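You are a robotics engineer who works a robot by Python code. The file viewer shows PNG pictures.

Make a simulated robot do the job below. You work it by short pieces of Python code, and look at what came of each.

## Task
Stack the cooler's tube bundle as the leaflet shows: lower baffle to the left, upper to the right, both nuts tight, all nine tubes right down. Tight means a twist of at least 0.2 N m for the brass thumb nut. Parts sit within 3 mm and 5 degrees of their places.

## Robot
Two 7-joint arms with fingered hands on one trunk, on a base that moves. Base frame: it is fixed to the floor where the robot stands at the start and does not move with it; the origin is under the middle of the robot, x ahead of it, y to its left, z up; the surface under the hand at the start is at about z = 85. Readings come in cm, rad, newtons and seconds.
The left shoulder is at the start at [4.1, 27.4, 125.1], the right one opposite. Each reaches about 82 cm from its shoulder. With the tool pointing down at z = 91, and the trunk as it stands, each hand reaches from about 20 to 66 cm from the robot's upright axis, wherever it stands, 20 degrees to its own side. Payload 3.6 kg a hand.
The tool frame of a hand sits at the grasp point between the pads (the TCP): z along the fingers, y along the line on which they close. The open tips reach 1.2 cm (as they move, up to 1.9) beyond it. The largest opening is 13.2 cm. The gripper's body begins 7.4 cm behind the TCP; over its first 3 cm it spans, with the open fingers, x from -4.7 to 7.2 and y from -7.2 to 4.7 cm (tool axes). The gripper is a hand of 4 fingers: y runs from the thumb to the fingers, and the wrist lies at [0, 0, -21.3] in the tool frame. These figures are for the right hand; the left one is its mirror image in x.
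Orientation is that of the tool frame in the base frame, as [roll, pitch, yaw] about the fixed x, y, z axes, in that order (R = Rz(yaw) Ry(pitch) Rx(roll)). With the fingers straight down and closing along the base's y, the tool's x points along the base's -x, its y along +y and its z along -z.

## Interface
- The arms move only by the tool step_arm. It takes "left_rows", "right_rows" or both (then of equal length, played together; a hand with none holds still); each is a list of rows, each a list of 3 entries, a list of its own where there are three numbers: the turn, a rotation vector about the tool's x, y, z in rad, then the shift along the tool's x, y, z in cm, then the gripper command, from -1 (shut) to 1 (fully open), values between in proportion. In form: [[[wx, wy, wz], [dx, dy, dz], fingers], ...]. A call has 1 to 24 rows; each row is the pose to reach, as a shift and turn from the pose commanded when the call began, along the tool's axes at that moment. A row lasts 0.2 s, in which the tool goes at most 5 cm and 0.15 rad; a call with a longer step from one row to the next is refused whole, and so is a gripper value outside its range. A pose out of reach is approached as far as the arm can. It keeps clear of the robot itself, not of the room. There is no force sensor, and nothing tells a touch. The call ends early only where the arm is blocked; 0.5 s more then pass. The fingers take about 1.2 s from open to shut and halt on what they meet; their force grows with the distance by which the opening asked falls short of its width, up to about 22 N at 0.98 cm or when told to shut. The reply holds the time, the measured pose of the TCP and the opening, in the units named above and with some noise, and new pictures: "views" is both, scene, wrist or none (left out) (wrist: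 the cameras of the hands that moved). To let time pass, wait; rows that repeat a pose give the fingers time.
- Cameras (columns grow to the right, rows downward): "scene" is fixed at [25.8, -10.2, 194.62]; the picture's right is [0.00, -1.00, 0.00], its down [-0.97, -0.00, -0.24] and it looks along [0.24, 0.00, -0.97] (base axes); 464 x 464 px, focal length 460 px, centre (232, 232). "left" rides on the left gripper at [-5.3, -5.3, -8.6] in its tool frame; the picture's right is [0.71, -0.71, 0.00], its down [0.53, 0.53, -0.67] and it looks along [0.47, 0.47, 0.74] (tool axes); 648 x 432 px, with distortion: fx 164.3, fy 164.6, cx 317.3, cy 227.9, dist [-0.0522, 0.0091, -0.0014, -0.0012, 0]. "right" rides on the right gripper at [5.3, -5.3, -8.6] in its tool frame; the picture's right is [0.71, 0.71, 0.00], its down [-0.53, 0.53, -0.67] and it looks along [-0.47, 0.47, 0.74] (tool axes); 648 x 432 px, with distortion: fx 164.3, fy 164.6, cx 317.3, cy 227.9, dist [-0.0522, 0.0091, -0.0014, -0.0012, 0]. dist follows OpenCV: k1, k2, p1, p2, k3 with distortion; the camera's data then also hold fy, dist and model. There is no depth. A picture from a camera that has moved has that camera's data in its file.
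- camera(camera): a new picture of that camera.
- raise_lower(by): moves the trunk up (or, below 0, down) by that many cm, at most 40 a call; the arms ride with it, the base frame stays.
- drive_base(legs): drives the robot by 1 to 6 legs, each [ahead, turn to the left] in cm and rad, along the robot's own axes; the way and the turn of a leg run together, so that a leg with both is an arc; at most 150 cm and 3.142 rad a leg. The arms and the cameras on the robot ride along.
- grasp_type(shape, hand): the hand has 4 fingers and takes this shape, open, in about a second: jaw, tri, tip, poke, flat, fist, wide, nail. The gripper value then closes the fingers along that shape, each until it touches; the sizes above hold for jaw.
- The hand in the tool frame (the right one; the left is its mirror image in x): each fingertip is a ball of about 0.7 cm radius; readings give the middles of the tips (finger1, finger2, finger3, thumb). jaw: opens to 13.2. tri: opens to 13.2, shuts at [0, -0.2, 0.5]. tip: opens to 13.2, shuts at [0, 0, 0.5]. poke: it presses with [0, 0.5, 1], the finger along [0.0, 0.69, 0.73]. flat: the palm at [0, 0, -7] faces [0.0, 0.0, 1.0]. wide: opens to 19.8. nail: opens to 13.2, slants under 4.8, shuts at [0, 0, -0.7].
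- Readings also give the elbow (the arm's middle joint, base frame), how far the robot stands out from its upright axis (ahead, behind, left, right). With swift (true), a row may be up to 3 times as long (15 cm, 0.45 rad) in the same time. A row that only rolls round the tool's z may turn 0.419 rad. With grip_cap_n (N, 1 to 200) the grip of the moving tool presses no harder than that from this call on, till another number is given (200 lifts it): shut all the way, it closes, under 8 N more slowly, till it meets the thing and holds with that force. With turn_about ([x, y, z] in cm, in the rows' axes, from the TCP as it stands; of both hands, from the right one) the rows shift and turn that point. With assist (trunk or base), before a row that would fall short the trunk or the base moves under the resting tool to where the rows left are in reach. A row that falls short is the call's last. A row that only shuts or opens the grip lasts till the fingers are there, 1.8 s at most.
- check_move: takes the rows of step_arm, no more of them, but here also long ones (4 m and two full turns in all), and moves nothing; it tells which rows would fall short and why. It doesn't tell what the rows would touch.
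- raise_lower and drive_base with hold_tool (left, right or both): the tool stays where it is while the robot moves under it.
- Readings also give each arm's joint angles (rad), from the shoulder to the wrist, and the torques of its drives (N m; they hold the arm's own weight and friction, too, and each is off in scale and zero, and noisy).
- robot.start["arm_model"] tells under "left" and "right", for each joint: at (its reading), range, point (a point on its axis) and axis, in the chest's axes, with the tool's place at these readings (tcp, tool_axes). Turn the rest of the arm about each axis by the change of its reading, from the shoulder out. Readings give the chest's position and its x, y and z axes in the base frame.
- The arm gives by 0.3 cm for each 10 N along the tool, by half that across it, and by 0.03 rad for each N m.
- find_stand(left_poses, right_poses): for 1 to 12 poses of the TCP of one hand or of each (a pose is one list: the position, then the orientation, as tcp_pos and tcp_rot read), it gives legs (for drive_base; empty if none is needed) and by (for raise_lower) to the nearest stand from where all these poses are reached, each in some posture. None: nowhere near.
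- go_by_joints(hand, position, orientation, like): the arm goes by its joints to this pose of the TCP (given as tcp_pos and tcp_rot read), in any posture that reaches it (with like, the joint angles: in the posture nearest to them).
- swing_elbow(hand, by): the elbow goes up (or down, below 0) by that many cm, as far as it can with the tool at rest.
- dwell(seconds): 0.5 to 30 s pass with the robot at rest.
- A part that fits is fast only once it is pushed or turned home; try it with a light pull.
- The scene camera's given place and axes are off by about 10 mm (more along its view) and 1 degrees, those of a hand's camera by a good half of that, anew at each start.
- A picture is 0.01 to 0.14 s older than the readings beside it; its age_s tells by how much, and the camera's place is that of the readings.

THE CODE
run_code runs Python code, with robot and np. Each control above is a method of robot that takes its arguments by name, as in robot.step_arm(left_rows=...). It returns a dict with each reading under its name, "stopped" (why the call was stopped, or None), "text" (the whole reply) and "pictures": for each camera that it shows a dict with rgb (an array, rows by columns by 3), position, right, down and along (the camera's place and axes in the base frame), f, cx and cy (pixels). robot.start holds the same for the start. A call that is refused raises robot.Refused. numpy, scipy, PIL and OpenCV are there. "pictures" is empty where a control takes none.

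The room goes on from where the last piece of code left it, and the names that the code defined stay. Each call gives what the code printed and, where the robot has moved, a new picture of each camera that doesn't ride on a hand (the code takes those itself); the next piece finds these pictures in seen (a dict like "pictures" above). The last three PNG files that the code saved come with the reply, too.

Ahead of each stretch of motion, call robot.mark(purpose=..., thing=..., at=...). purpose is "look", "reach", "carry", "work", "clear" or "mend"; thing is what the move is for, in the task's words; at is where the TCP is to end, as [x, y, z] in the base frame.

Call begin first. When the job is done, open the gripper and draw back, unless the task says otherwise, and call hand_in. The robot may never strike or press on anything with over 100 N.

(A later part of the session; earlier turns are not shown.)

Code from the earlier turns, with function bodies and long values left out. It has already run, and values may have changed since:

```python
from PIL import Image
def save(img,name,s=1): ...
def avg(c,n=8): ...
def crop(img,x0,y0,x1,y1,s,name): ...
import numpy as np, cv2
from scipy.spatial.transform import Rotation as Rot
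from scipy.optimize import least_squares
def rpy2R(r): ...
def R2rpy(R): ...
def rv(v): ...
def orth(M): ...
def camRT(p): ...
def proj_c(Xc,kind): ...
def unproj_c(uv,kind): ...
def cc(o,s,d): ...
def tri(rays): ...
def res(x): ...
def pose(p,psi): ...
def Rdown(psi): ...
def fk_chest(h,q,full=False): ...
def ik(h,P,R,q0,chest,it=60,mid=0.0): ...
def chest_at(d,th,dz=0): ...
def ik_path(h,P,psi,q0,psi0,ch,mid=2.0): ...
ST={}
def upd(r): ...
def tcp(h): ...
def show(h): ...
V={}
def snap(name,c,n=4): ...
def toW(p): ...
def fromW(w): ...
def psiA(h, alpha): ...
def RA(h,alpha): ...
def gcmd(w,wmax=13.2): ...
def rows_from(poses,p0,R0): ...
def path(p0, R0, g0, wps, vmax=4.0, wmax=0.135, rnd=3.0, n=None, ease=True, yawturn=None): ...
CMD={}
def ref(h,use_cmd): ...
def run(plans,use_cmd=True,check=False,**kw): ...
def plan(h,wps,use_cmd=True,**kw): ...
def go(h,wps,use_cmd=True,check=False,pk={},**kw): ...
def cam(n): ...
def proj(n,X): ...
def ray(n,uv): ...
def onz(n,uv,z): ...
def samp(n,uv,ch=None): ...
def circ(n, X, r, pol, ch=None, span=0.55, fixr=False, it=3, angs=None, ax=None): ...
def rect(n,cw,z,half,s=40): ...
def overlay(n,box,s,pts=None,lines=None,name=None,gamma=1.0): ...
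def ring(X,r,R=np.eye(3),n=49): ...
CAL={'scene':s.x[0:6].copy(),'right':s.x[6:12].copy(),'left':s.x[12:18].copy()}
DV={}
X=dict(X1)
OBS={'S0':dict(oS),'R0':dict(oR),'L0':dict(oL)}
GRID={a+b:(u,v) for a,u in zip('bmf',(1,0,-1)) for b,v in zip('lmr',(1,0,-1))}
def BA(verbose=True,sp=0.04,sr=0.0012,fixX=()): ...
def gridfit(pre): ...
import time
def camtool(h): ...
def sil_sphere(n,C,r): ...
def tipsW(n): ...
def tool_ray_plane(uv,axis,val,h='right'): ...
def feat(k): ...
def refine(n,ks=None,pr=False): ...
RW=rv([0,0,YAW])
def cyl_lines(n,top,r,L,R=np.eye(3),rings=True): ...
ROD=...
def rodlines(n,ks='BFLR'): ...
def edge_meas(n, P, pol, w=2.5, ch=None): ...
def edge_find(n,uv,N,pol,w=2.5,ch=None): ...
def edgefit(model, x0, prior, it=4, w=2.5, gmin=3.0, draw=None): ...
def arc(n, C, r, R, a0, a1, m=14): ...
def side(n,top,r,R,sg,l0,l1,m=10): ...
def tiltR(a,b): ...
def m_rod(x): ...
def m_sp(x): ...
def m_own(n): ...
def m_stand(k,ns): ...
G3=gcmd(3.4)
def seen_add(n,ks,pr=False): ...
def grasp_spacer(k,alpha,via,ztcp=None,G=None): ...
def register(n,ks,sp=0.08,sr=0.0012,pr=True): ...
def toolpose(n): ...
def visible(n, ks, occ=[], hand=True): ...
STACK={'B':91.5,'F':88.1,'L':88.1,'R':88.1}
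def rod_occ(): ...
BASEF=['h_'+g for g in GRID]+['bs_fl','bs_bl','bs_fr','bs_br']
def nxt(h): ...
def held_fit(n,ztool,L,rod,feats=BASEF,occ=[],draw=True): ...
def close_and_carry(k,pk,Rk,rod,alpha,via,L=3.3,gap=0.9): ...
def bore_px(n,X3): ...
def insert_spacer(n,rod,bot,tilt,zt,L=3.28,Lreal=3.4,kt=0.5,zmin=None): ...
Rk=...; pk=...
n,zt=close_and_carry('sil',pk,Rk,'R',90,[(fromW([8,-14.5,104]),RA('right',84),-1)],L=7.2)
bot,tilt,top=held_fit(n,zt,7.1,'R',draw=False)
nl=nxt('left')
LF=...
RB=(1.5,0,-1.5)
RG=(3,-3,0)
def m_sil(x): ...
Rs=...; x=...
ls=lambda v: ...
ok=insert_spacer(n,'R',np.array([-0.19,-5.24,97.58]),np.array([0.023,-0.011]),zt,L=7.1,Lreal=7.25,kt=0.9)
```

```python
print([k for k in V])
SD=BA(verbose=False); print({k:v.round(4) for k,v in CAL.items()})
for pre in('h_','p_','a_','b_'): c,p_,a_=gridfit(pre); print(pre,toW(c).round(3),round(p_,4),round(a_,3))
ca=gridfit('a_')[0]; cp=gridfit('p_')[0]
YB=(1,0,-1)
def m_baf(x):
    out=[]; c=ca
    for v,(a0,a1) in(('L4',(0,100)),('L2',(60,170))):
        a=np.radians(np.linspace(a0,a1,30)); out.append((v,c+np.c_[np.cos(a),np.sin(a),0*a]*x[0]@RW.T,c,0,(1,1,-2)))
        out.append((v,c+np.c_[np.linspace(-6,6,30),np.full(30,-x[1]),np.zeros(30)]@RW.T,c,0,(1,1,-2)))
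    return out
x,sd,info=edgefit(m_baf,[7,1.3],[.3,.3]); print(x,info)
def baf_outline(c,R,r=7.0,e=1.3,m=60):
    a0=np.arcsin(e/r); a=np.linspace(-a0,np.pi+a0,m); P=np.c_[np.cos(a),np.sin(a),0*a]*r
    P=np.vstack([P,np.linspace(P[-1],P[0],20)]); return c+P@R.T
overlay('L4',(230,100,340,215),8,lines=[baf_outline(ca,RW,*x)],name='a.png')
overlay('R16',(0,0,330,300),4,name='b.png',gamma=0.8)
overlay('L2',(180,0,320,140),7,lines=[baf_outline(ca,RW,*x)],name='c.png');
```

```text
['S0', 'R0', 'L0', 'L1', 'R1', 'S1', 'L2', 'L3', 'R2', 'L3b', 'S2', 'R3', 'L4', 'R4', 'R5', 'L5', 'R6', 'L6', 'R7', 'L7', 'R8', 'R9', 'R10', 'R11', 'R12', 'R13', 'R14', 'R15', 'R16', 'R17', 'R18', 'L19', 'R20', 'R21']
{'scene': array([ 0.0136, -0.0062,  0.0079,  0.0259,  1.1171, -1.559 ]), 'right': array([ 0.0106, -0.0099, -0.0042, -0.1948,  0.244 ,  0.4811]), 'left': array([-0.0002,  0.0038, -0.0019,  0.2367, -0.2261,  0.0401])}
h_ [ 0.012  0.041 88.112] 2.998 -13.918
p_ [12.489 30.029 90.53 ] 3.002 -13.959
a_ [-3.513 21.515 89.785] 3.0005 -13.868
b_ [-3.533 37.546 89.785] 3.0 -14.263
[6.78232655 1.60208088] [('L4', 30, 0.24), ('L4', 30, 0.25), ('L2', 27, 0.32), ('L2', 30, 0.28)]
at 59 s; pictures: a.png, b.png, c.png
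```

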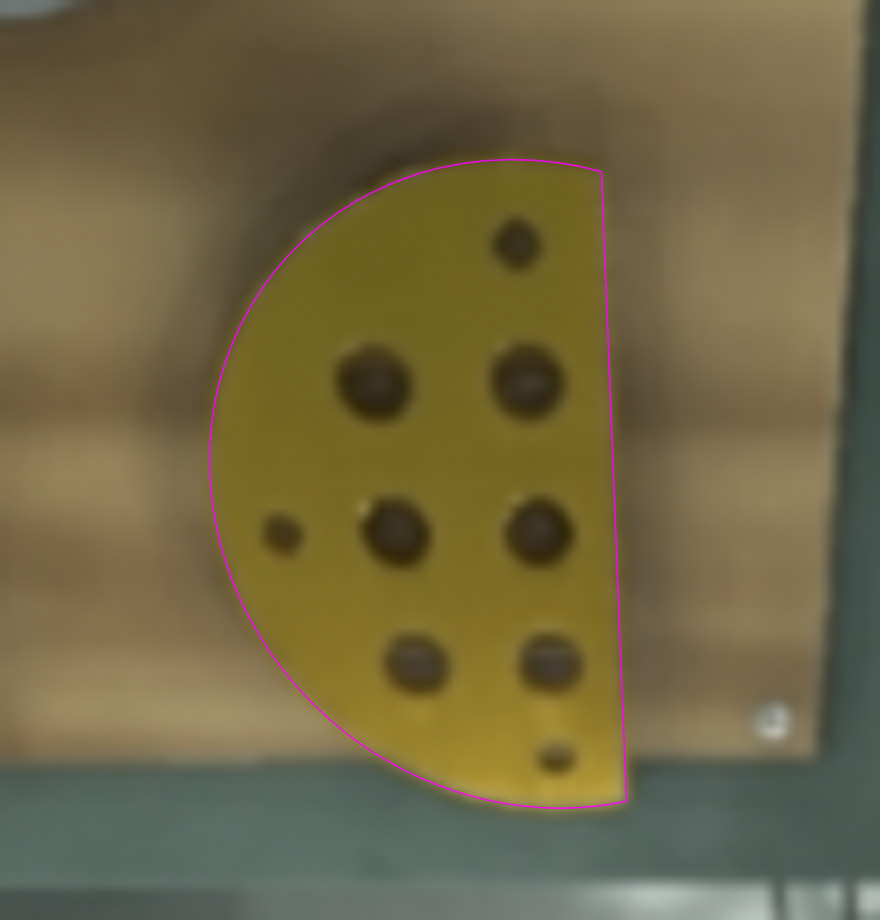

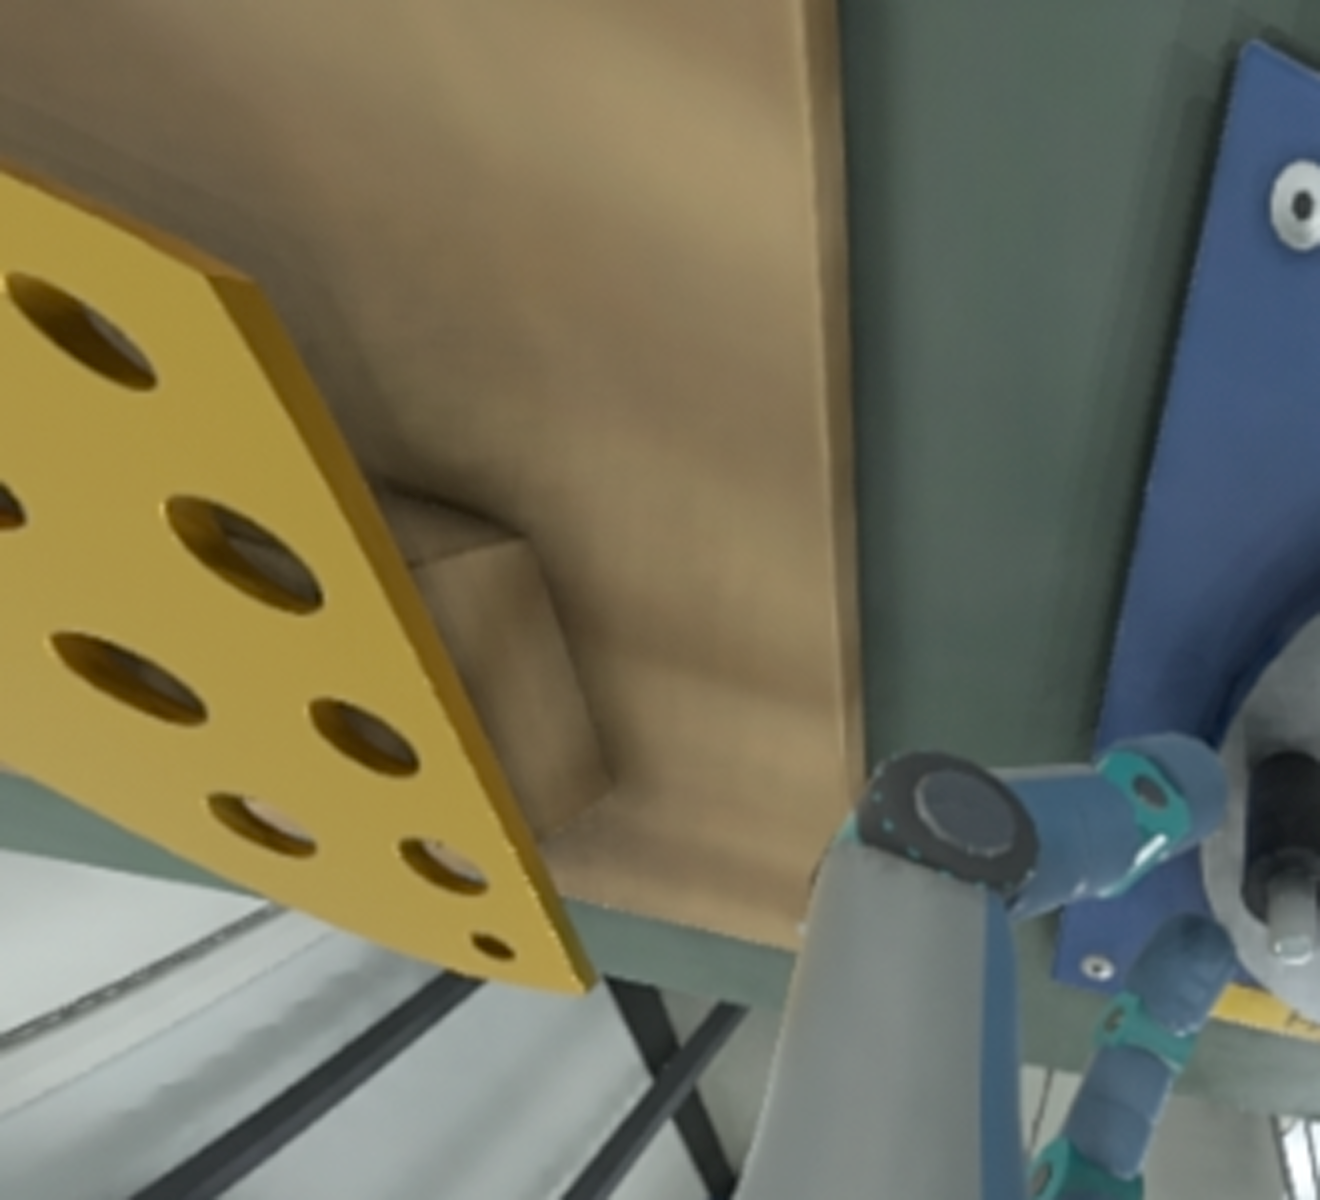

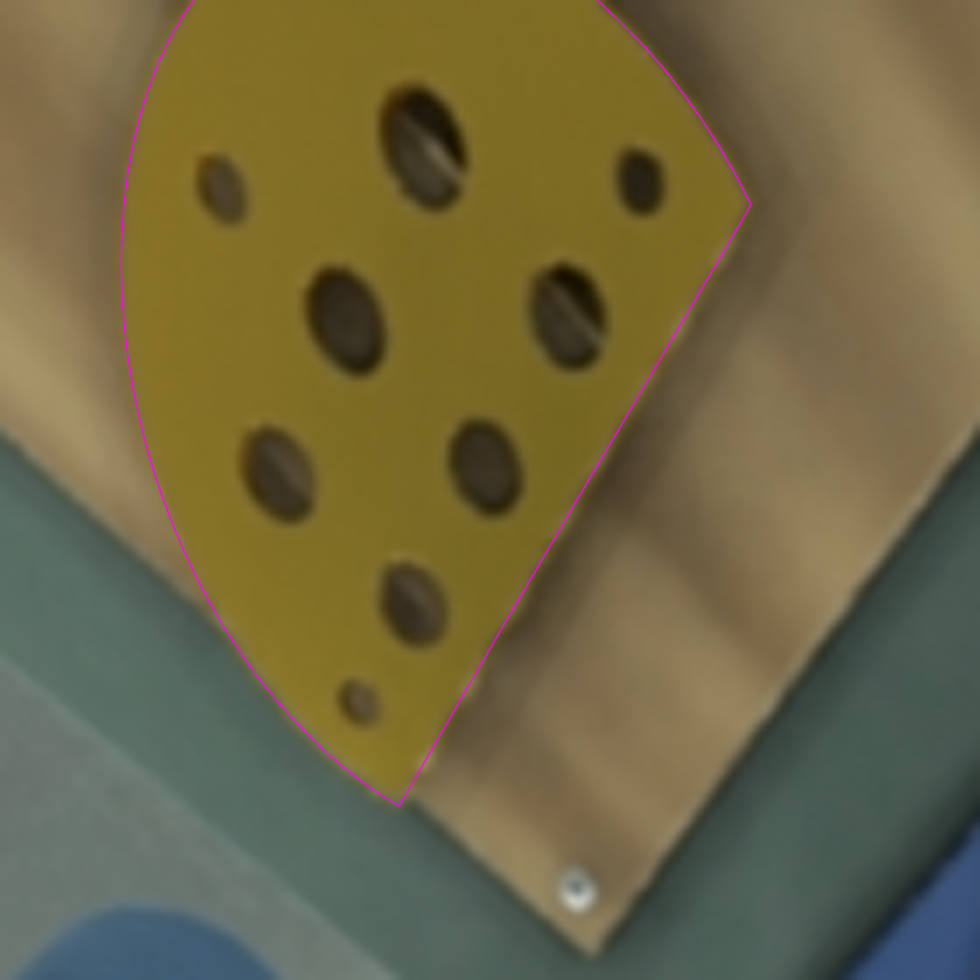

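```python
print([toW(p).round(2) for p in onz('R16',[(525/4,538/4),(615/4,785/4)],86.27)])
ch_,_,ya=gridfit('h_'); CW=np.r_[ch_[:2],0]; YAW=np.radians(-13.95); RW=rv([0,0,YAW]); ROD['F'][0]=-5.4
ca,_,ya=gridfit('a_'); cB=3.7
pg=ca+RW@np.array([0,cB,0]); pg[2]=89.6; RL=RA('left',45)
pc,Rc_=CMD['right']
pk=np.r_[X['k1'][:2],X['k1'][2]-0.38]; Rk=RA('right',85)
plR=plan('right',[(np.r_[pc[:2],104.0],RA('right',90),G3),(fromW([4,-17,102]),Rk,G3),(pk+[0,0,6],Rk,G3)],use_cmd=False)
plL=plan('left',[(pg+[0,0,7],RL,1.0),(pg+[0,0,1.8],RL,1.0,1.5),(pg,RL,1.0,1.5)],use_cmd=False)
robot.mark(purpose='reach',thing='lower baffle',at=pg.round(1).tolist())
run({'left':plL,'right':plR},use_cmd=False)
nl=nxt('left'); snap(nl,'left',5)
AF=[k for k in X if k[:2]=='a_']
register(nl,visible(nl,AF+['ls_fr','bs_fl','bs_bl']+['b_b','b_bm','b_mm','b_fm']))
print(toW(toolpose(nl)[0])-toW(ca))
overlay(nl,(0,0,648,432),2,lines=[baf_outline(ca,RW,6.8,1.6)]+[sil_sphere(nl,c,0.7) for c in tipsW(nl)],name='a.png');
```

```text
[array([-0.84, 20.77, 86.27]), array([-6.52, 20.6 , 86.27])]
left tcp [54.11 18.88 89.72] work [-3.48 25.49 89.72] psi 76.0 zaxis [-0.0035  0.0009 -1.    ] w 13.19 q [1.265, 1.107, -1.58, 2.009, -1.758, 1.171, 1.119] t 61.5 stopped None
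   meas-cmd [0.028 0.309 0.12 ] [ 0.      0.0036 -0.0007]
right tcp [ 51.8  -28.6   95.39] work [  5.73 -21.15  95.39] psi -153.8 zaxis [ 0.0043 -0.0019 -1.    ] w 3.49 q [1.286, 0.937, -1.342, 1.815, -1.669, 1.4, -1.058] t 61.5 stopped None
   meas-cmd [ 0.034 -0.083  0.121] [-0.0008 -0.0046  0.0023]
L22 reg 12 med 0.16 max 0.60 [-0.002  0.    -0.001  0.106  0.015 -0.087]
[ 0.03401036  3.91991461 -0.11176051]
at 62 s; pictures: scene, a.png
```

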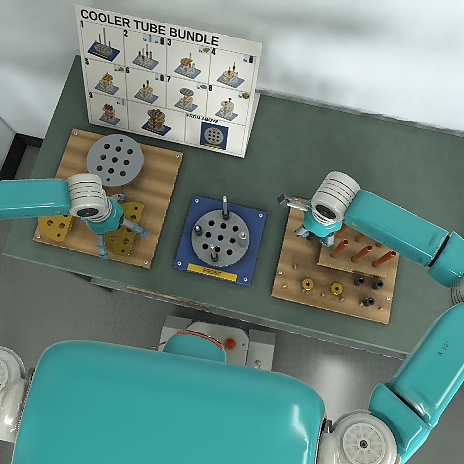

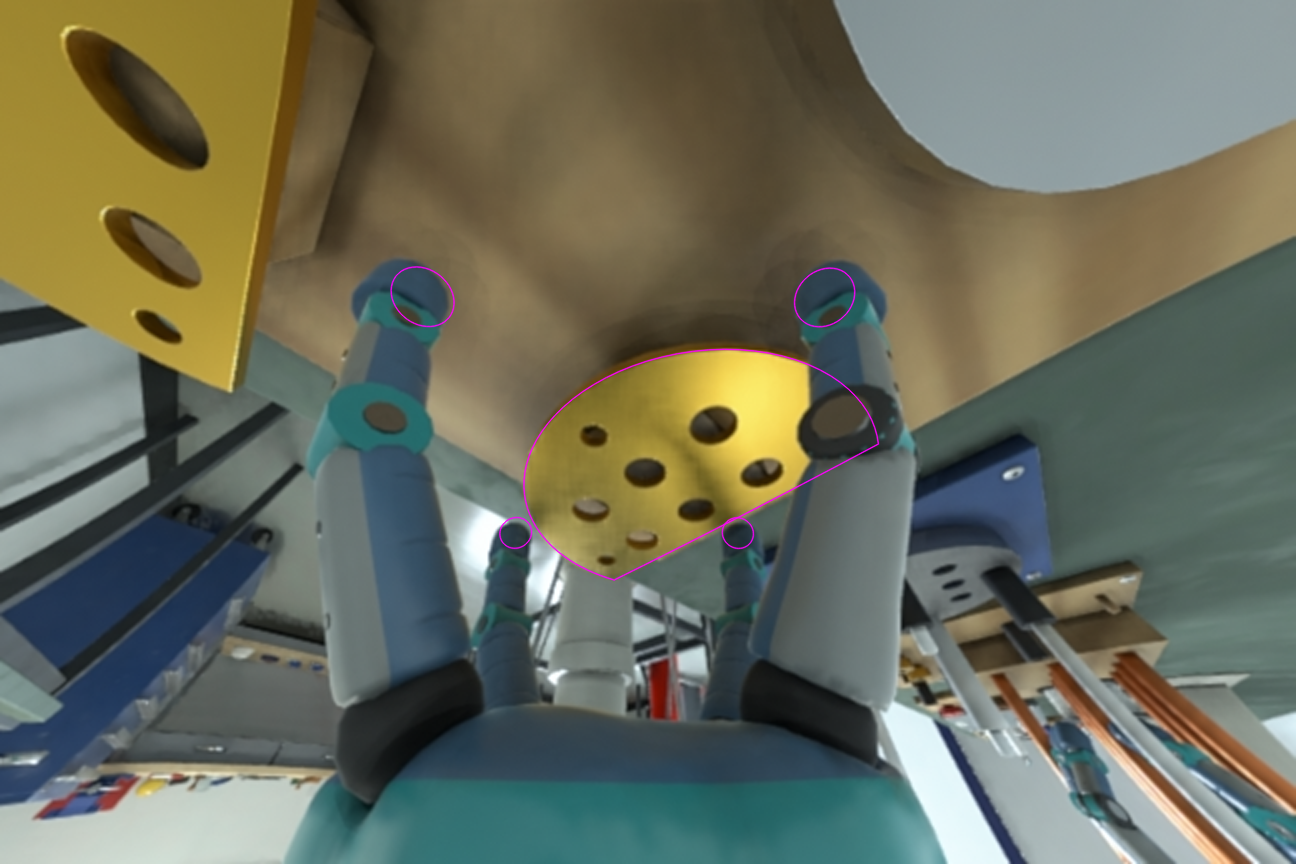

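```python
run({'left':[(*CMD['left'],-1.0)]},grip_cap_n=7.9); print(ST['left_fingertips'])
nl0=nl; nl=nxt('left'); snap(nl,'left',5)
overlay(nl,(120,80,520,380),3.3,lines=[baf_outline(ca,RW,6.8,1.6)]+[sil_sphere(nl,c,0.7) for c in tipsW(nl)],name='a.png');
```

```text
left tcp [54.1  18.88 89.75] work [-3.49 25.48 89.75] psi 76.0 zaxis [-0.0035  0.0009 -1.    ] w 10.98 q [1.267, 1.107, -1.58, 2.009, -1.758, 1.171, 1.119] t 63.0 stopped None
   meas-cmd [0.018 0.306 0.15 ] [ 0.      0.0036 -0.0007]
[[-5.58, -0.03, 0.5], [0.06, 6.37, 0.47], [6.29, -0.04, 0.44], [-0.07, -6.43, 0.5]]
at 65 s; pictures: scene, a.png
```

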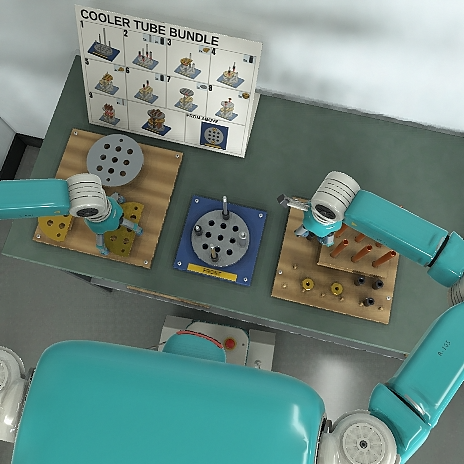

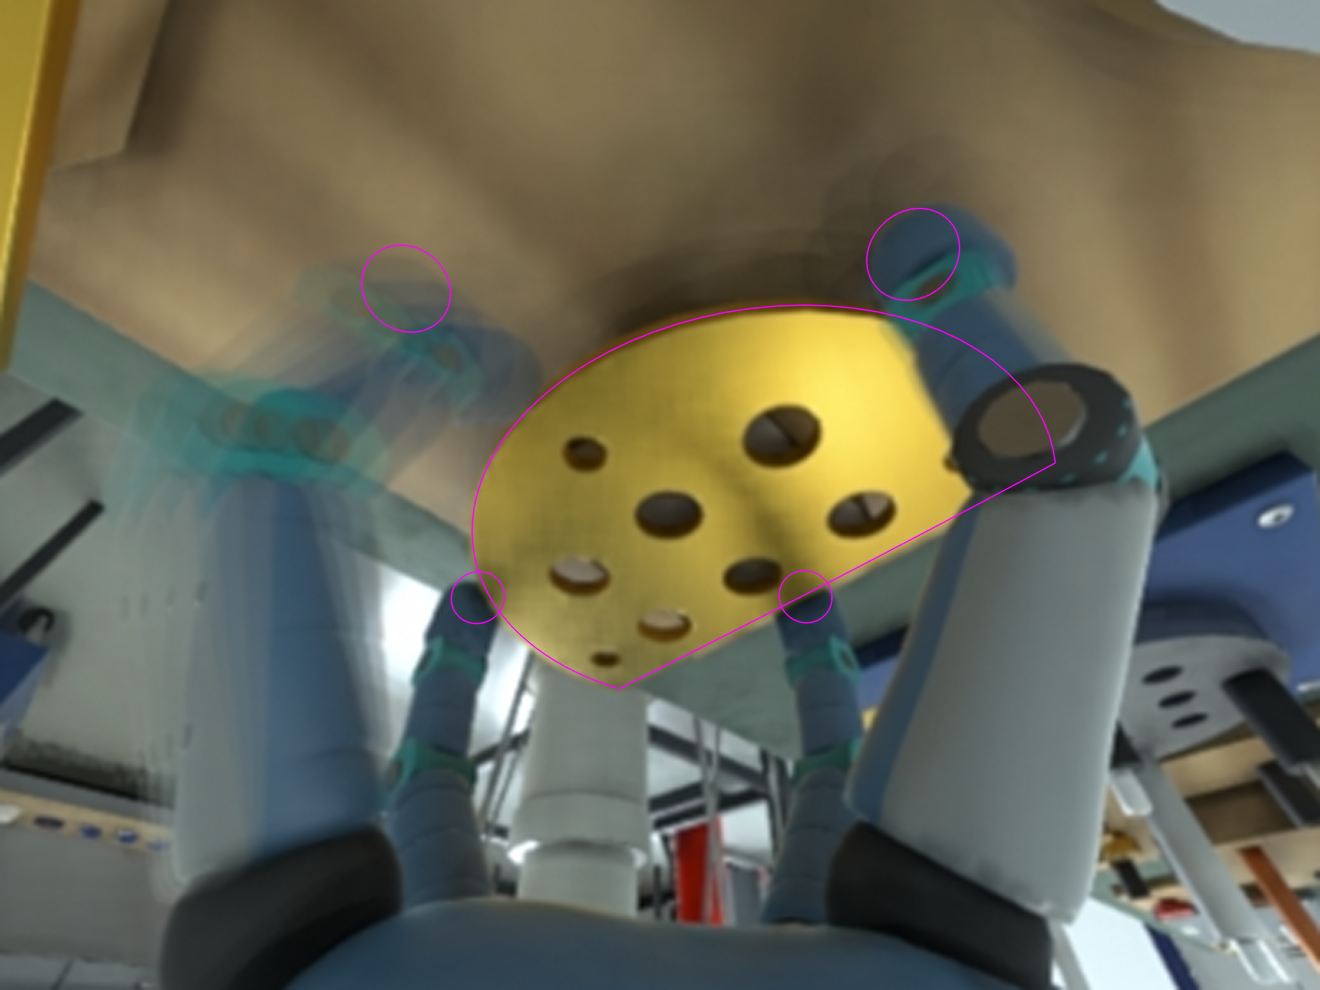

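```python
nl=nxt('left'); snap(nl,'left',3)
a=overlay(nl,(170,110,480,320),4,lines=[baf_outline(ca,RW,6.8,1.6)],name='b.png')
robot.mark(purpose='carry',thing='lower baffle onto the rods, to the left',at=fromW([0,3.9,92.0]).round(1).tolist())
pc,Rc_=CMD['left']
run({'left':[(pc,Rc_,-1),(pc+[0,0,0.3],Rc_,-1),(pc+[0,0,1.0],Rc_,-1),(pc+[0,0,2.0],Rc_,-1),(pc+[0,0,3.0],Rc_,-1)]},grip_cap_n=12); print(ST['left_fingertips'],ST['left_joint torques'])
nl=nxt('left'); snap(nl,'left',4)
overlay(nl,(170,110,480,320),4,lines=[baf_outline(ca+[0,0,3],RW,6.8,1.6)],name='a.png');
```

```text
left tcp [54.04 18.8  92.63] work [-3.53 25.39 92.63] psi 76.0 zaxis [-0.003   0.0028 -1.    ] w 8.97 q [1.311, 1.143, -1.546, 2.049, -1.7, 1.218, 1.114] t 66.4 stopped None
   meas-cmd [-0.02   0.214  0.03 ] [ 0.002   0.0036 -0.0007]
[[-2.64, 0.06, 0.45], [0.05, 5.56, 0.73], [6.51, 0.02, 0.51], [-0.02, -5.56, 0.51]] [13.25, 4.47, 7.01, -0.74, -0.04, 0.06, -0.16]
at 66 s; pictures: scene, b.png, a.png
```

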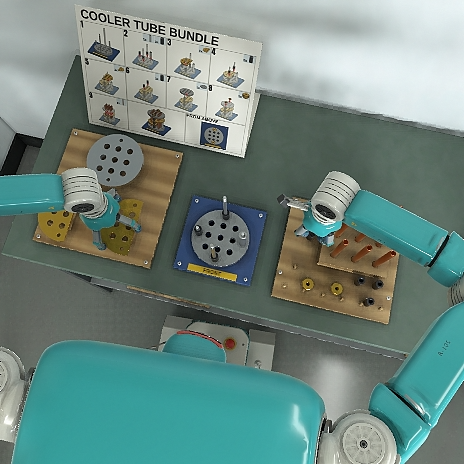

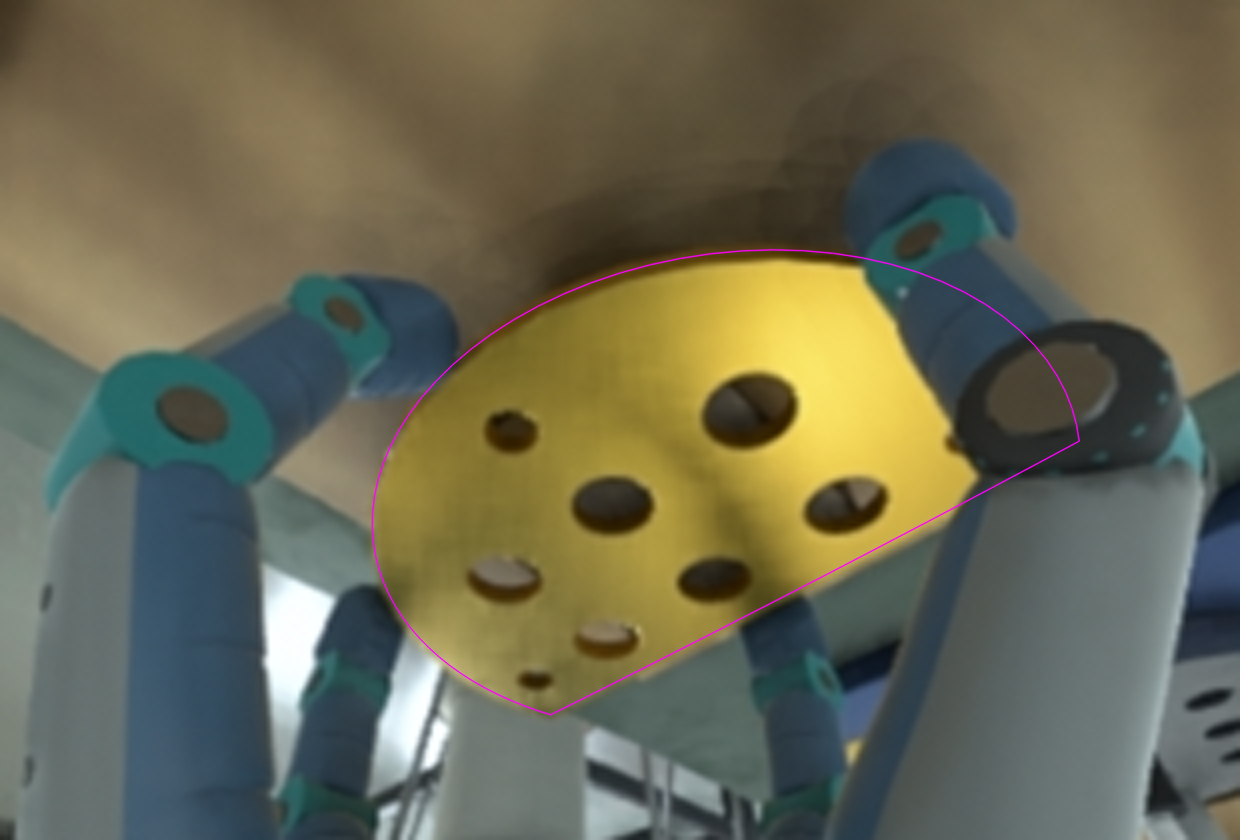

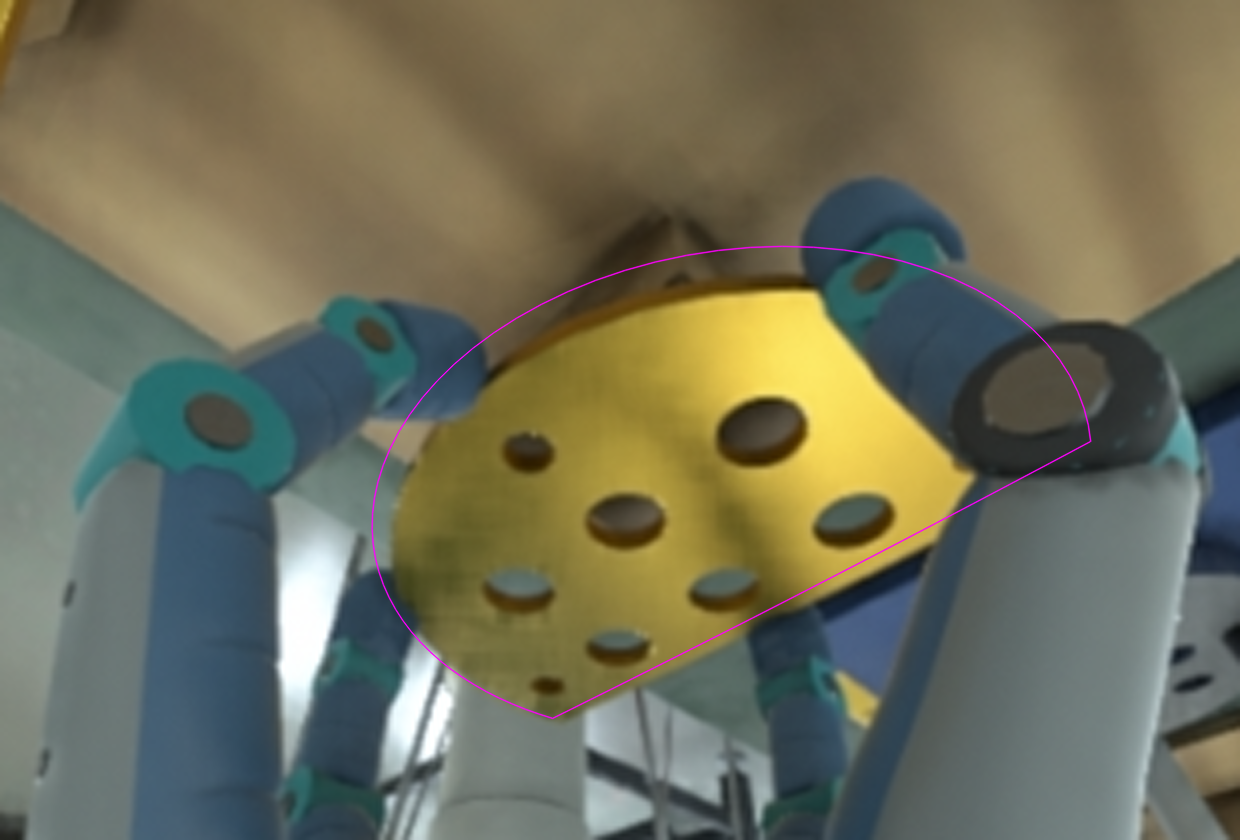

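```python
BAF={k:np.array([3.0*u,3.0*v,0]) for k,(u,v) in GRID.items() if v>=0}; BAF.update(b=np.array([5.4,0,0]),f=np.array([-5.4,0,0]),l=np.array([0,5.4,0]))
TOP={k:np.array([3.0*u,3.0*v,0]) for k,(u,v) in GRID.items()}; TOP.update(b=np.array([5.4,0,0]),f=np.array([-5.4,0,0]))
def hr(k): return 0.74 if k in GRID else 0.45
def pnp(n,model,uvs,c0,R0,sp=1.0,sr=0.2):
    ks=list(uvs); M=np.array([model[k] for k in ks]); uv=np.array([uvs[k] for k in ks])
    f=lambda x:np.r_[x[:3]/sp,x[3:]/sr,((proj(n,c0+x[:3]+M@(rv(x[3:])@R0).T)-uv)/0.3).ravel()]
    s=least_squares(f,np.zeros(6),loss='soft_l1'); return c0+s.x[:3],rv(s.x[3:])@R0
def plate_fit(ns,model,c0,R0,ks,extra=None,ch=(0.5,0.5,0),w=2.5,pr=True,sp=0.6,sr=0.08):
    def m(x):
        c=c0+x[:3]; R=rv(x[3:6])@R0; out=[]
        for n in ns:
            for k in ks[n]:
                C=c+R@model[k]; out.append((n,arc(n,C,x[6] if k in GRID else x[7],R,0,345,24),C,1,ch))
            if extra: out+=extra(n,c,R)
        return out
    x,sd,info=edgefit(m,[0,0,0,0,0,0,0.74,0.45],[sp]*3+[sr]*3+[.03,.03],w=w,it=5)
    c=c0+x[:3]; R=rv(x[3:6])@R0
    if pr: print('plate',toW(c).round(3),'rot(work)',(RW.T@Rot.from_matrix(R@RW.T).as_rotvec()).round(4),'r',x[6:].round(3),'sd',sd[:6].round(3),[i[1:] for i in info])
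    return c,R
def plate_lines(c,R,model): return [ring(c+R@p,hr(k),R) for k,p in model.items()]+[baf_outline(c,R,6.8,1.6) if model is BAF else ring(c,6.8,R,80)]
uvs=cc((170,110),4,dict(l=(528,452),bl=(762,431),ml=(626,520),bm=(853,520),fl=(519,591),mm=(725,590),fm=(619,647),f=(547,685)))
c,R=pnp(nl,BAF,uvs,ca+[0,0,3],RW); c,R=plate_fit([nl],BAF,c,R,{nl:list(uvs)})
time.sleep(1.0)
n2=nxt('left'); snap(n2,'left',4); c2,R2=plate_fit([n2],BAF,c,R,{n2:list(uvs)})
P,Rt=toolpose(n2); inh=(Rt.T@(c2-P),Rt.T@R2); print(inh[0],toW(P)-toW(c2))
overlay(n2,(170,110,480,320),4,lines=plate_lines(c2,R2,BAF),name='a.png');
```

```text
plate [-3.807 20.931 92.696] rot(work) [ 0.0131 -0.0088  0.0032] r [0.738 0.425] sd [0.01  0.008 0.01  0.002 0.001 0.001] [(24, 0.18), (24, 0.09), (24, 0.17), (24, 0.12), (23, 0.18), (23, 0.27), (24, 0.21), (24, 0.18)]
plate [-3.807 20.932 92.697] rot(work) [ 0.0131 -0.0087  0.0031] r [0.738 0.425] sd [0.01  0.008 0.01  0.002 0.001 0.001] [(24, 0.18), (24, 0.09), (24, 0.16), (24, 0.12), (23, 0.15), (23, 0.28), (24, 0.2), (24, 0.14)]
[ 4.4281434   0.11058394 -0.06312983] [ 0.10467581  4.428336   -0.05959379]
at 66 s; pictures: a.png
```

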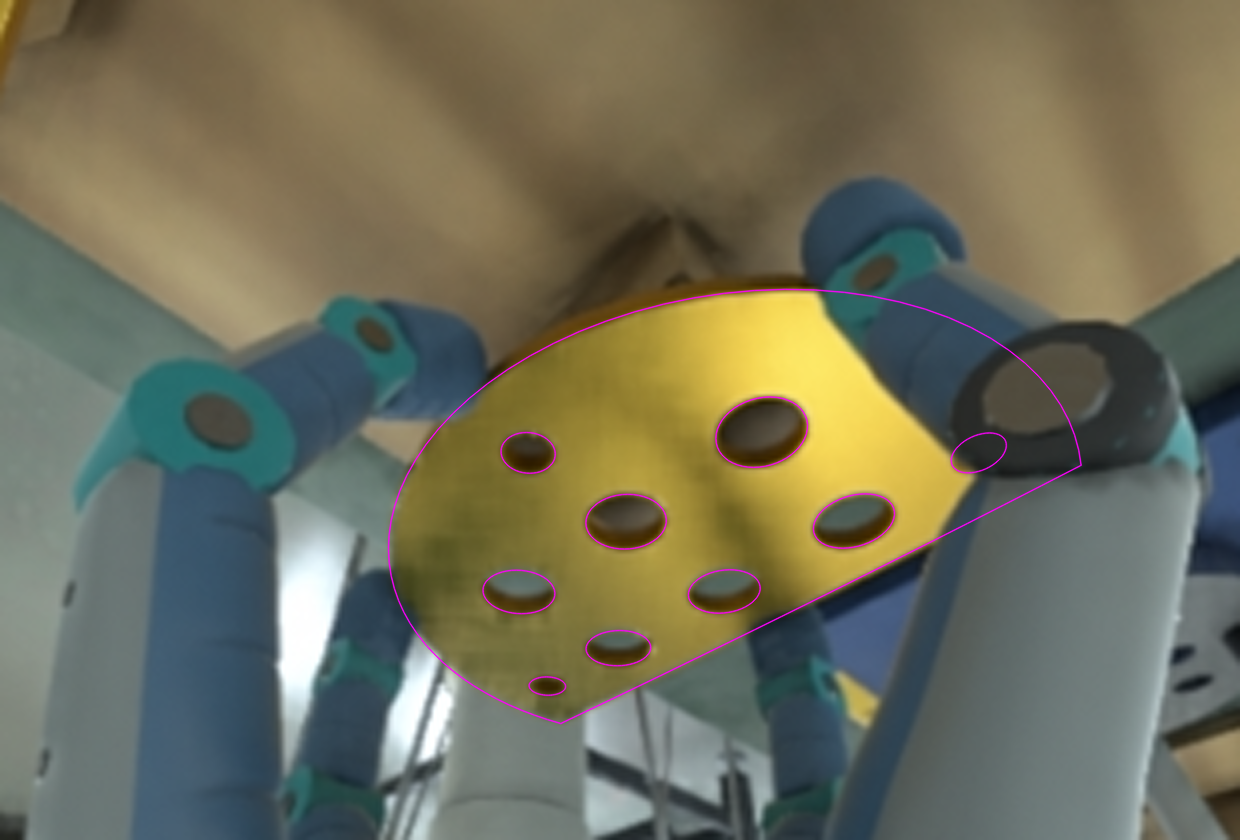

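```python
def tool_for(inh,c,R):
    Rt=R@inh[1].T; return c-Rt@inh[0],Rt
pt,Rt_=tool_for(inh,fromW([0,0,103.7]),RW)
P,Rt=toolpose(n2); 
go('left',[(P+[0,0,7]+RW@[0.3,-1.5,0],Rt_,-1),(pt+RW@[-0.8,8,2.0],Rt_,-1),(pt+[0,0,1.6],Rt_,-1,2.5),(pt,Rt_,-1,1.5)],use_cmd=False,pk=dict(vmax=3.0))
print(ST['left_fingertips'])
nl=nxt('left'); snap(nl,'left',6)
P,Rt=toolpose(nl); c,R=plate_fit([nl],BAF,P+Rt@inh[0],Rt@inh[1],{nl:list(uvs)})
overlay(nl,(150,0,520,320),3.6,{k:X[k] for k in BASEF},lines=plate_lines(c,R,BAF)+rodlines(nl),name='a.png');
```

```text
left tcp [ 52.54  -2.53 103.58] work [  0.16   4.33 103.58] psi 76.0 zaxis [-0.011  -0.0086 -0.9999] w 8.87 q [1.653, 0.604, -1.415, 1.733, -1.428, 1.426, 1.368] t 69.5 stopped None
   meas-cmd [ 0.041 -0.098 -0.001] [ 0.0013 -0.0023  0.001 ]
[[-2.85, -0.02, 0.51], [0.02, 5.58, 0.63], [6.51, 0.02, 0.51], [-0.02, -5.56, 0.51]]
plate [ -0.075  -0.192 103.73 ] rot(work) [-0.0047  0.0043  0.005 ] r [0.741 0.424] sd [0.01  0.008 0.01  0.002 0.001 0.001] [(24, 0.16), (24, 0.13), (24, 0.09), (24, 0.13), (23, 0.22), (23, 0.37), (23, 0.33), (24, 0.35)]
at 69 s; pictures: scene, a.png
```

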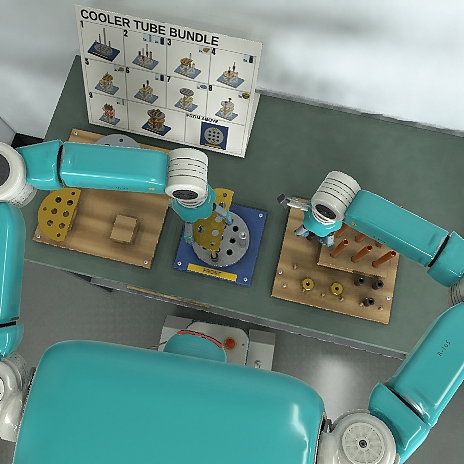

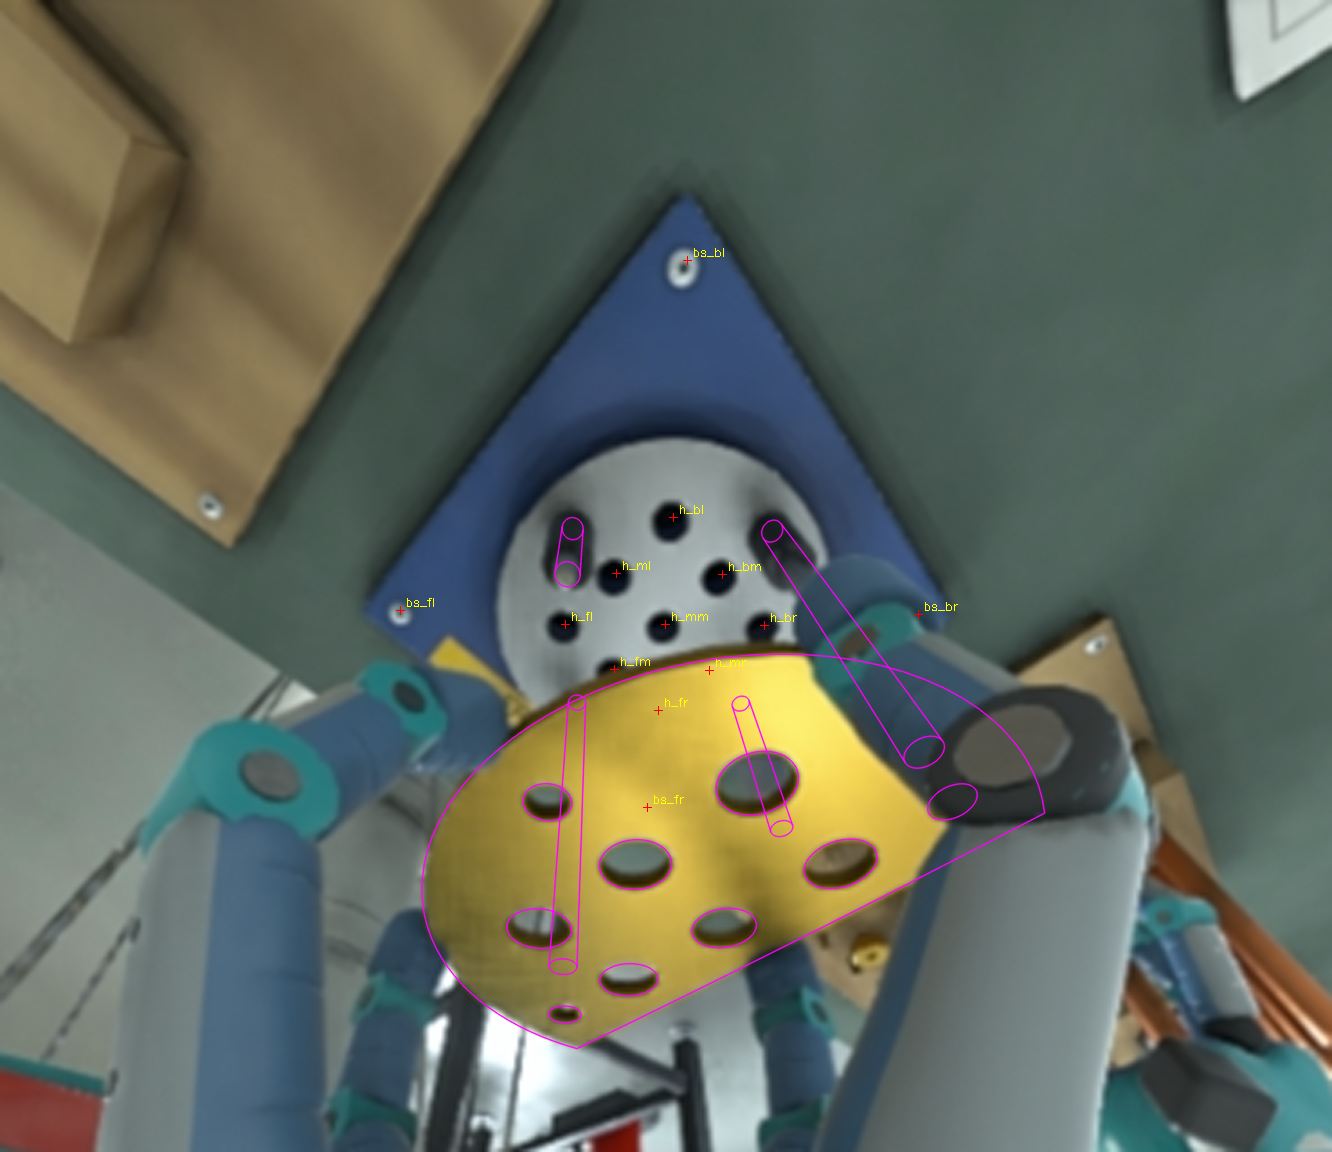

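```python
ks=['bs_bl','bs_fl','h_bl','h_ml','h_bm','h_fl','h_mm','ls_fr','rs_bl']+visible(nl,[k for k in X if k[:2] in('b_','p_')])
print(ks)
register(nl,ks)
SD=BA(verbose=False); print({k:v.round(4) for k,v in CAL.items()},DV[nl].round(3))
def rebase():
    global CW,YAW,RW
    ch_,_,ya=gridfit('h_'); CW=np.r_[ch_[:2],0]; print('base',ch_.round(3),round(ya,3))
rebase()
e={k:(proj(nl,X[k])[0]-OBS[nl][k]).round(2) for k in OBS[nl]}; print(e)
P,Rt=toolpose(nl); c,R=plate_fit([nl],BAF,P+Rt@inh[0],Rt@inh[1],{nl:list(uvs)})
for k in 'bfl': print(k,toW(c+R@(BAF[k]-[0,0,0.5])).round(3))
print(toW(P))
nr=nxt('right'); snap(nr,'right',3); save(V[nr]['rgb'],'b.png',1.5)
```

```text
['bs_bl', 'bs_fl', 'h_bl', 'h_ml', 'h_bm', 'h_fl', 'h_mm', 'ls_fr', 'rs_bl']
L27 reg 9 med 0.07 max 0.17 [-0.001 -0.001 -0.001  0.197  0.02   0.036]
{'scene': array([ 0.013 , -0.0067,  0.0081,  0.1   ,  1.0418, -1.5733]), 'right': array([ 0.0106, -0.0098, -0.0045, -0.1995,  0.3113,  0.4479]), 'left': array([-0.0015,  0.0035, -0.0015,  0.2946, -0.2289, -0.0431])} [-0.    -0.002 -0.001  0.099  0.014  0.021]
base [51.324 -6.722 88.192] -13.905
{'bs_bl': array([ 0.18, -0.15]), 'bs_fl': array([-0.17,  0.02]), 'h_bl': array([ 0.07, -0.08]), 'h_ml': array([ 0.01, -0.06]), 'h_bm': array([0.01, 0.03]), 'h_fl': array([-0.04, -0.  ]), 'h_mm': array([-0.01,  0.02]), 'ls_fr': array([ 0.03, -0.09]), 'rs_bl': array([0.09, 0.11])}
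plate [  0.095  -0.127 103.824] rot(work) [-0.0054  0.0035  0.0038] r [0.741 0.424] sd [0.01  0.008 0.01  0.002 0.001 0.001] [(24, 0.16), (24, 0.13), (24, 0.09), (24, 0.13), (23, 0.22), (23, 0.37), (23, 0.33), (24, 0.35)]
b [  5.493  -0.109 103.304]
f [ -5.307  -0.15  103.343]
l [  0.072   5.27  103.294]
[  0.11641449   4.30074288 103.63872101]
at 69 s; pictures: b.png
```

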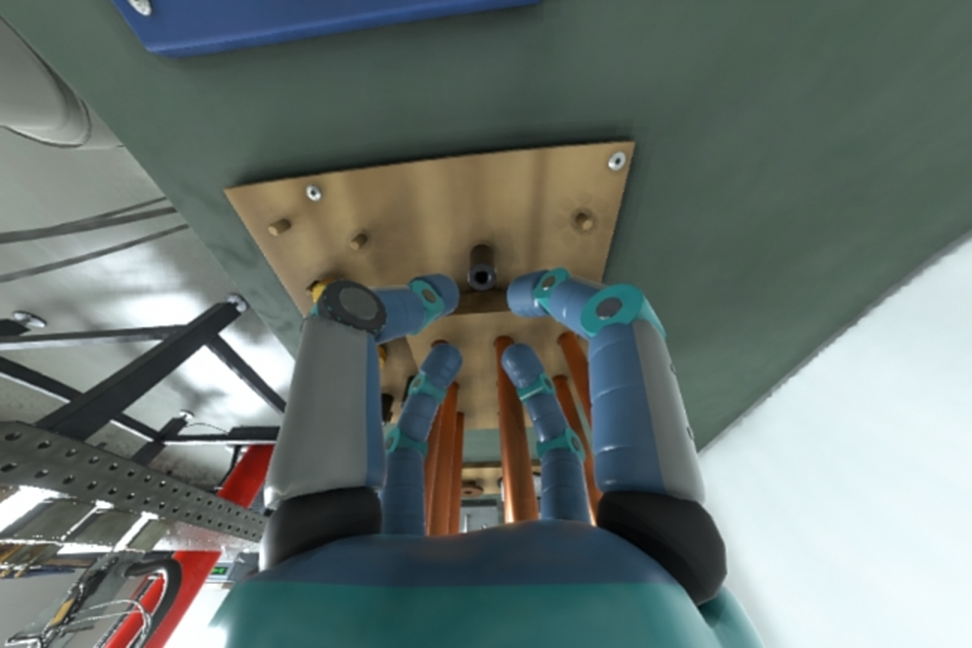

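```python
ZB=gridfit('h_')[0][2]; dz=ZB-88.11
for k in ROD: ROD[k][2]+=dz; STACK[k]+=dz
YAW=np.radians(-13.93); RW=rv([0,0,YAW])
def correct(h,n,c,R,ct,Rtg,kr=1.0):
    # commanded pose that brings the held part from (c,R) to (ct,Rtg)
    pc,Rc_=CMD[h]; P,Rt=toolpose(n); Rr=rv(kr*Rot.from_matrix(Rtg@R.T).as_rotvec())
    return pc+(ct-c)+(Rr-np.eye(3))@(P-c),Rr@Rc_
def plate_meas(model,ks,regk,h='left',nav=5,draw=True,extra=None,ch=(0.5,0.5,0)):
    global inh
    n=nxt(h); snap(n,h,nav); register(n,regk)
    P,Rt=toolpose(n); c,R=plate_fit([n],model,P+Rt@inh[0],Rt@inh[1],{n:ks},extra=extra,ch=ch)
    new=(Rt.T@(c-P),Rt.T@R); print('   in-hand change',(RW.T@Rt@(new[0]-inh[0])).round(3),(RW.T@Rt@Rot.from_matrix(new[1]@inh[1].T).as_rotvec()).round(4),'tool',toW(P).round(2)); inh=new
    if draw: overlay(n,(150,0,520,320),3.6,lines=plate_lines(c,R,model)+rodlines(n),name='a.png')
    return n,c,R
P,Rt=toolpose(nl); inh=(Rt.T@(c-P),Rt.T@R)
p1,R1=correct('left',nl,c,R,fromW([0,0,103.3]),RW); pc,Rc_=CMD['left']
run({'left':[(np.r_[p1[:2],pc[2]-0.2],R1,-1),(p1,R1,-1)]})
REGL=['bs_bl','bs_fl','h_bl','h_ml','h_bm','h_fl','h_mm','ls_fr','rs_bl']
nl,c,R=plate_meas(BAF,list(uvs),REGL,draw=False)
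```

```text
left tcp [ 52.3   -2.37 103.02] work [ -0.1    4.46 103.02] psi 76.0 zaxis [-0.011  -0.0086 -0.9999] w 8.88 q [1.642, 0.607, -1.424, 1.747, -1.44, 1.415, 1.375] t 70.4 stopped None
   meas-cmd [-0.151 -0.128 -0.062] [-0.0042  0.0012  0.0045]
L29 reg 9 med 0.08 max 0.12 [-0.     0.     0.001  0.007 -0.001  0.057]
plate [ -0.084   0.059 103.225] rot(work) [-0.0075  0.0045  0.002 ] r [0.74  0.418] sd [0.01  0.008 0.01  0.002 0.001 0.001] [(24, 0.2), (24, 0.15), (24, 0.17), (24, 0.17), (24, 0.24), (22, 0.29), (24, 0.35), (24, 0.27)]
   in-hand change [0.007 0.004 0.001] [-0.0014  0.0014  0.0004] tool [ -0.06   4.48 103.04]
at 70 s; pictures: scene
```

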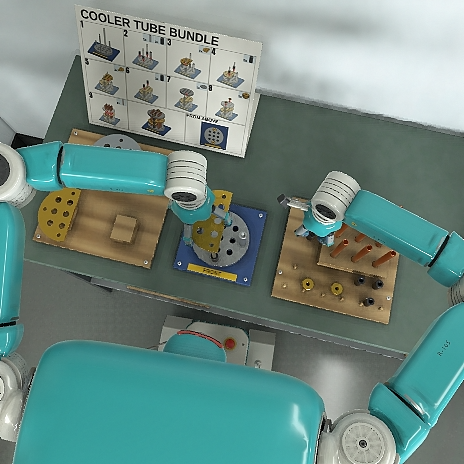

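```python
pc,Rc_=CMD['left']; d=RW@np.array([0.06,-0.04,0])
run({'left':[(pc+d+[0,0,-z],Rc_,-1) for z in(0.15,0.4,0.65,0.9)]}); print(ST['left_fingertips'],ST['left_joint torques'])
nl,c,R=plate_meas(BAF,[k for k in uvs if k!='f'],REGL)
overlay(nl,(250,180,460,310),6,name='a.png');
```

```text
left tcp [ 52.33  -2.51 102.25] work [ -0.04   4.33 102.25] psi 76.0 zaxis [-0.011  -0.0086 -0.9999] w 8.87 q [1.63, 0.597, -1.433, 1.737, -1.454, 1.405, 1.374] t 71.7 stopped None
   meas-cmd [-0.149 -0.216  0.068] [-0.0042  0.0012  0.0045]
[[-2.85, -0.02, 0.51], [0.02, 5.58, 0.63], [6.51, 0.02, 0.51], [-0.03, -5.59, 0.53]] [15.58, 4.24, 7.71, -1.69, -0.09, 0.0, -0.15]
L30 reg 9 med 0.09 max 0.14 [ 0.    -0.     0.     0.062  0.044 -0.115]
plate [  0.083  -0.015 102.405] rot(work) [-0.0056  0.0054  0.0037] r [0.741 0.424] sd [0.01  0.009 0.011 0.002 0.002 0.002] [(24, 0.17), (24, 0.14), (24, 0.17), (24, 0.19), (23, 0.21), (22, 0.33), (23, 0.35)]
   in-hand change [ 0.008  0.003 -0.003] [ 0.0022 -0.001   0.0007] tool [  0.1    4.4  102.22]
at 72 s; pictures: scene, a.png
```

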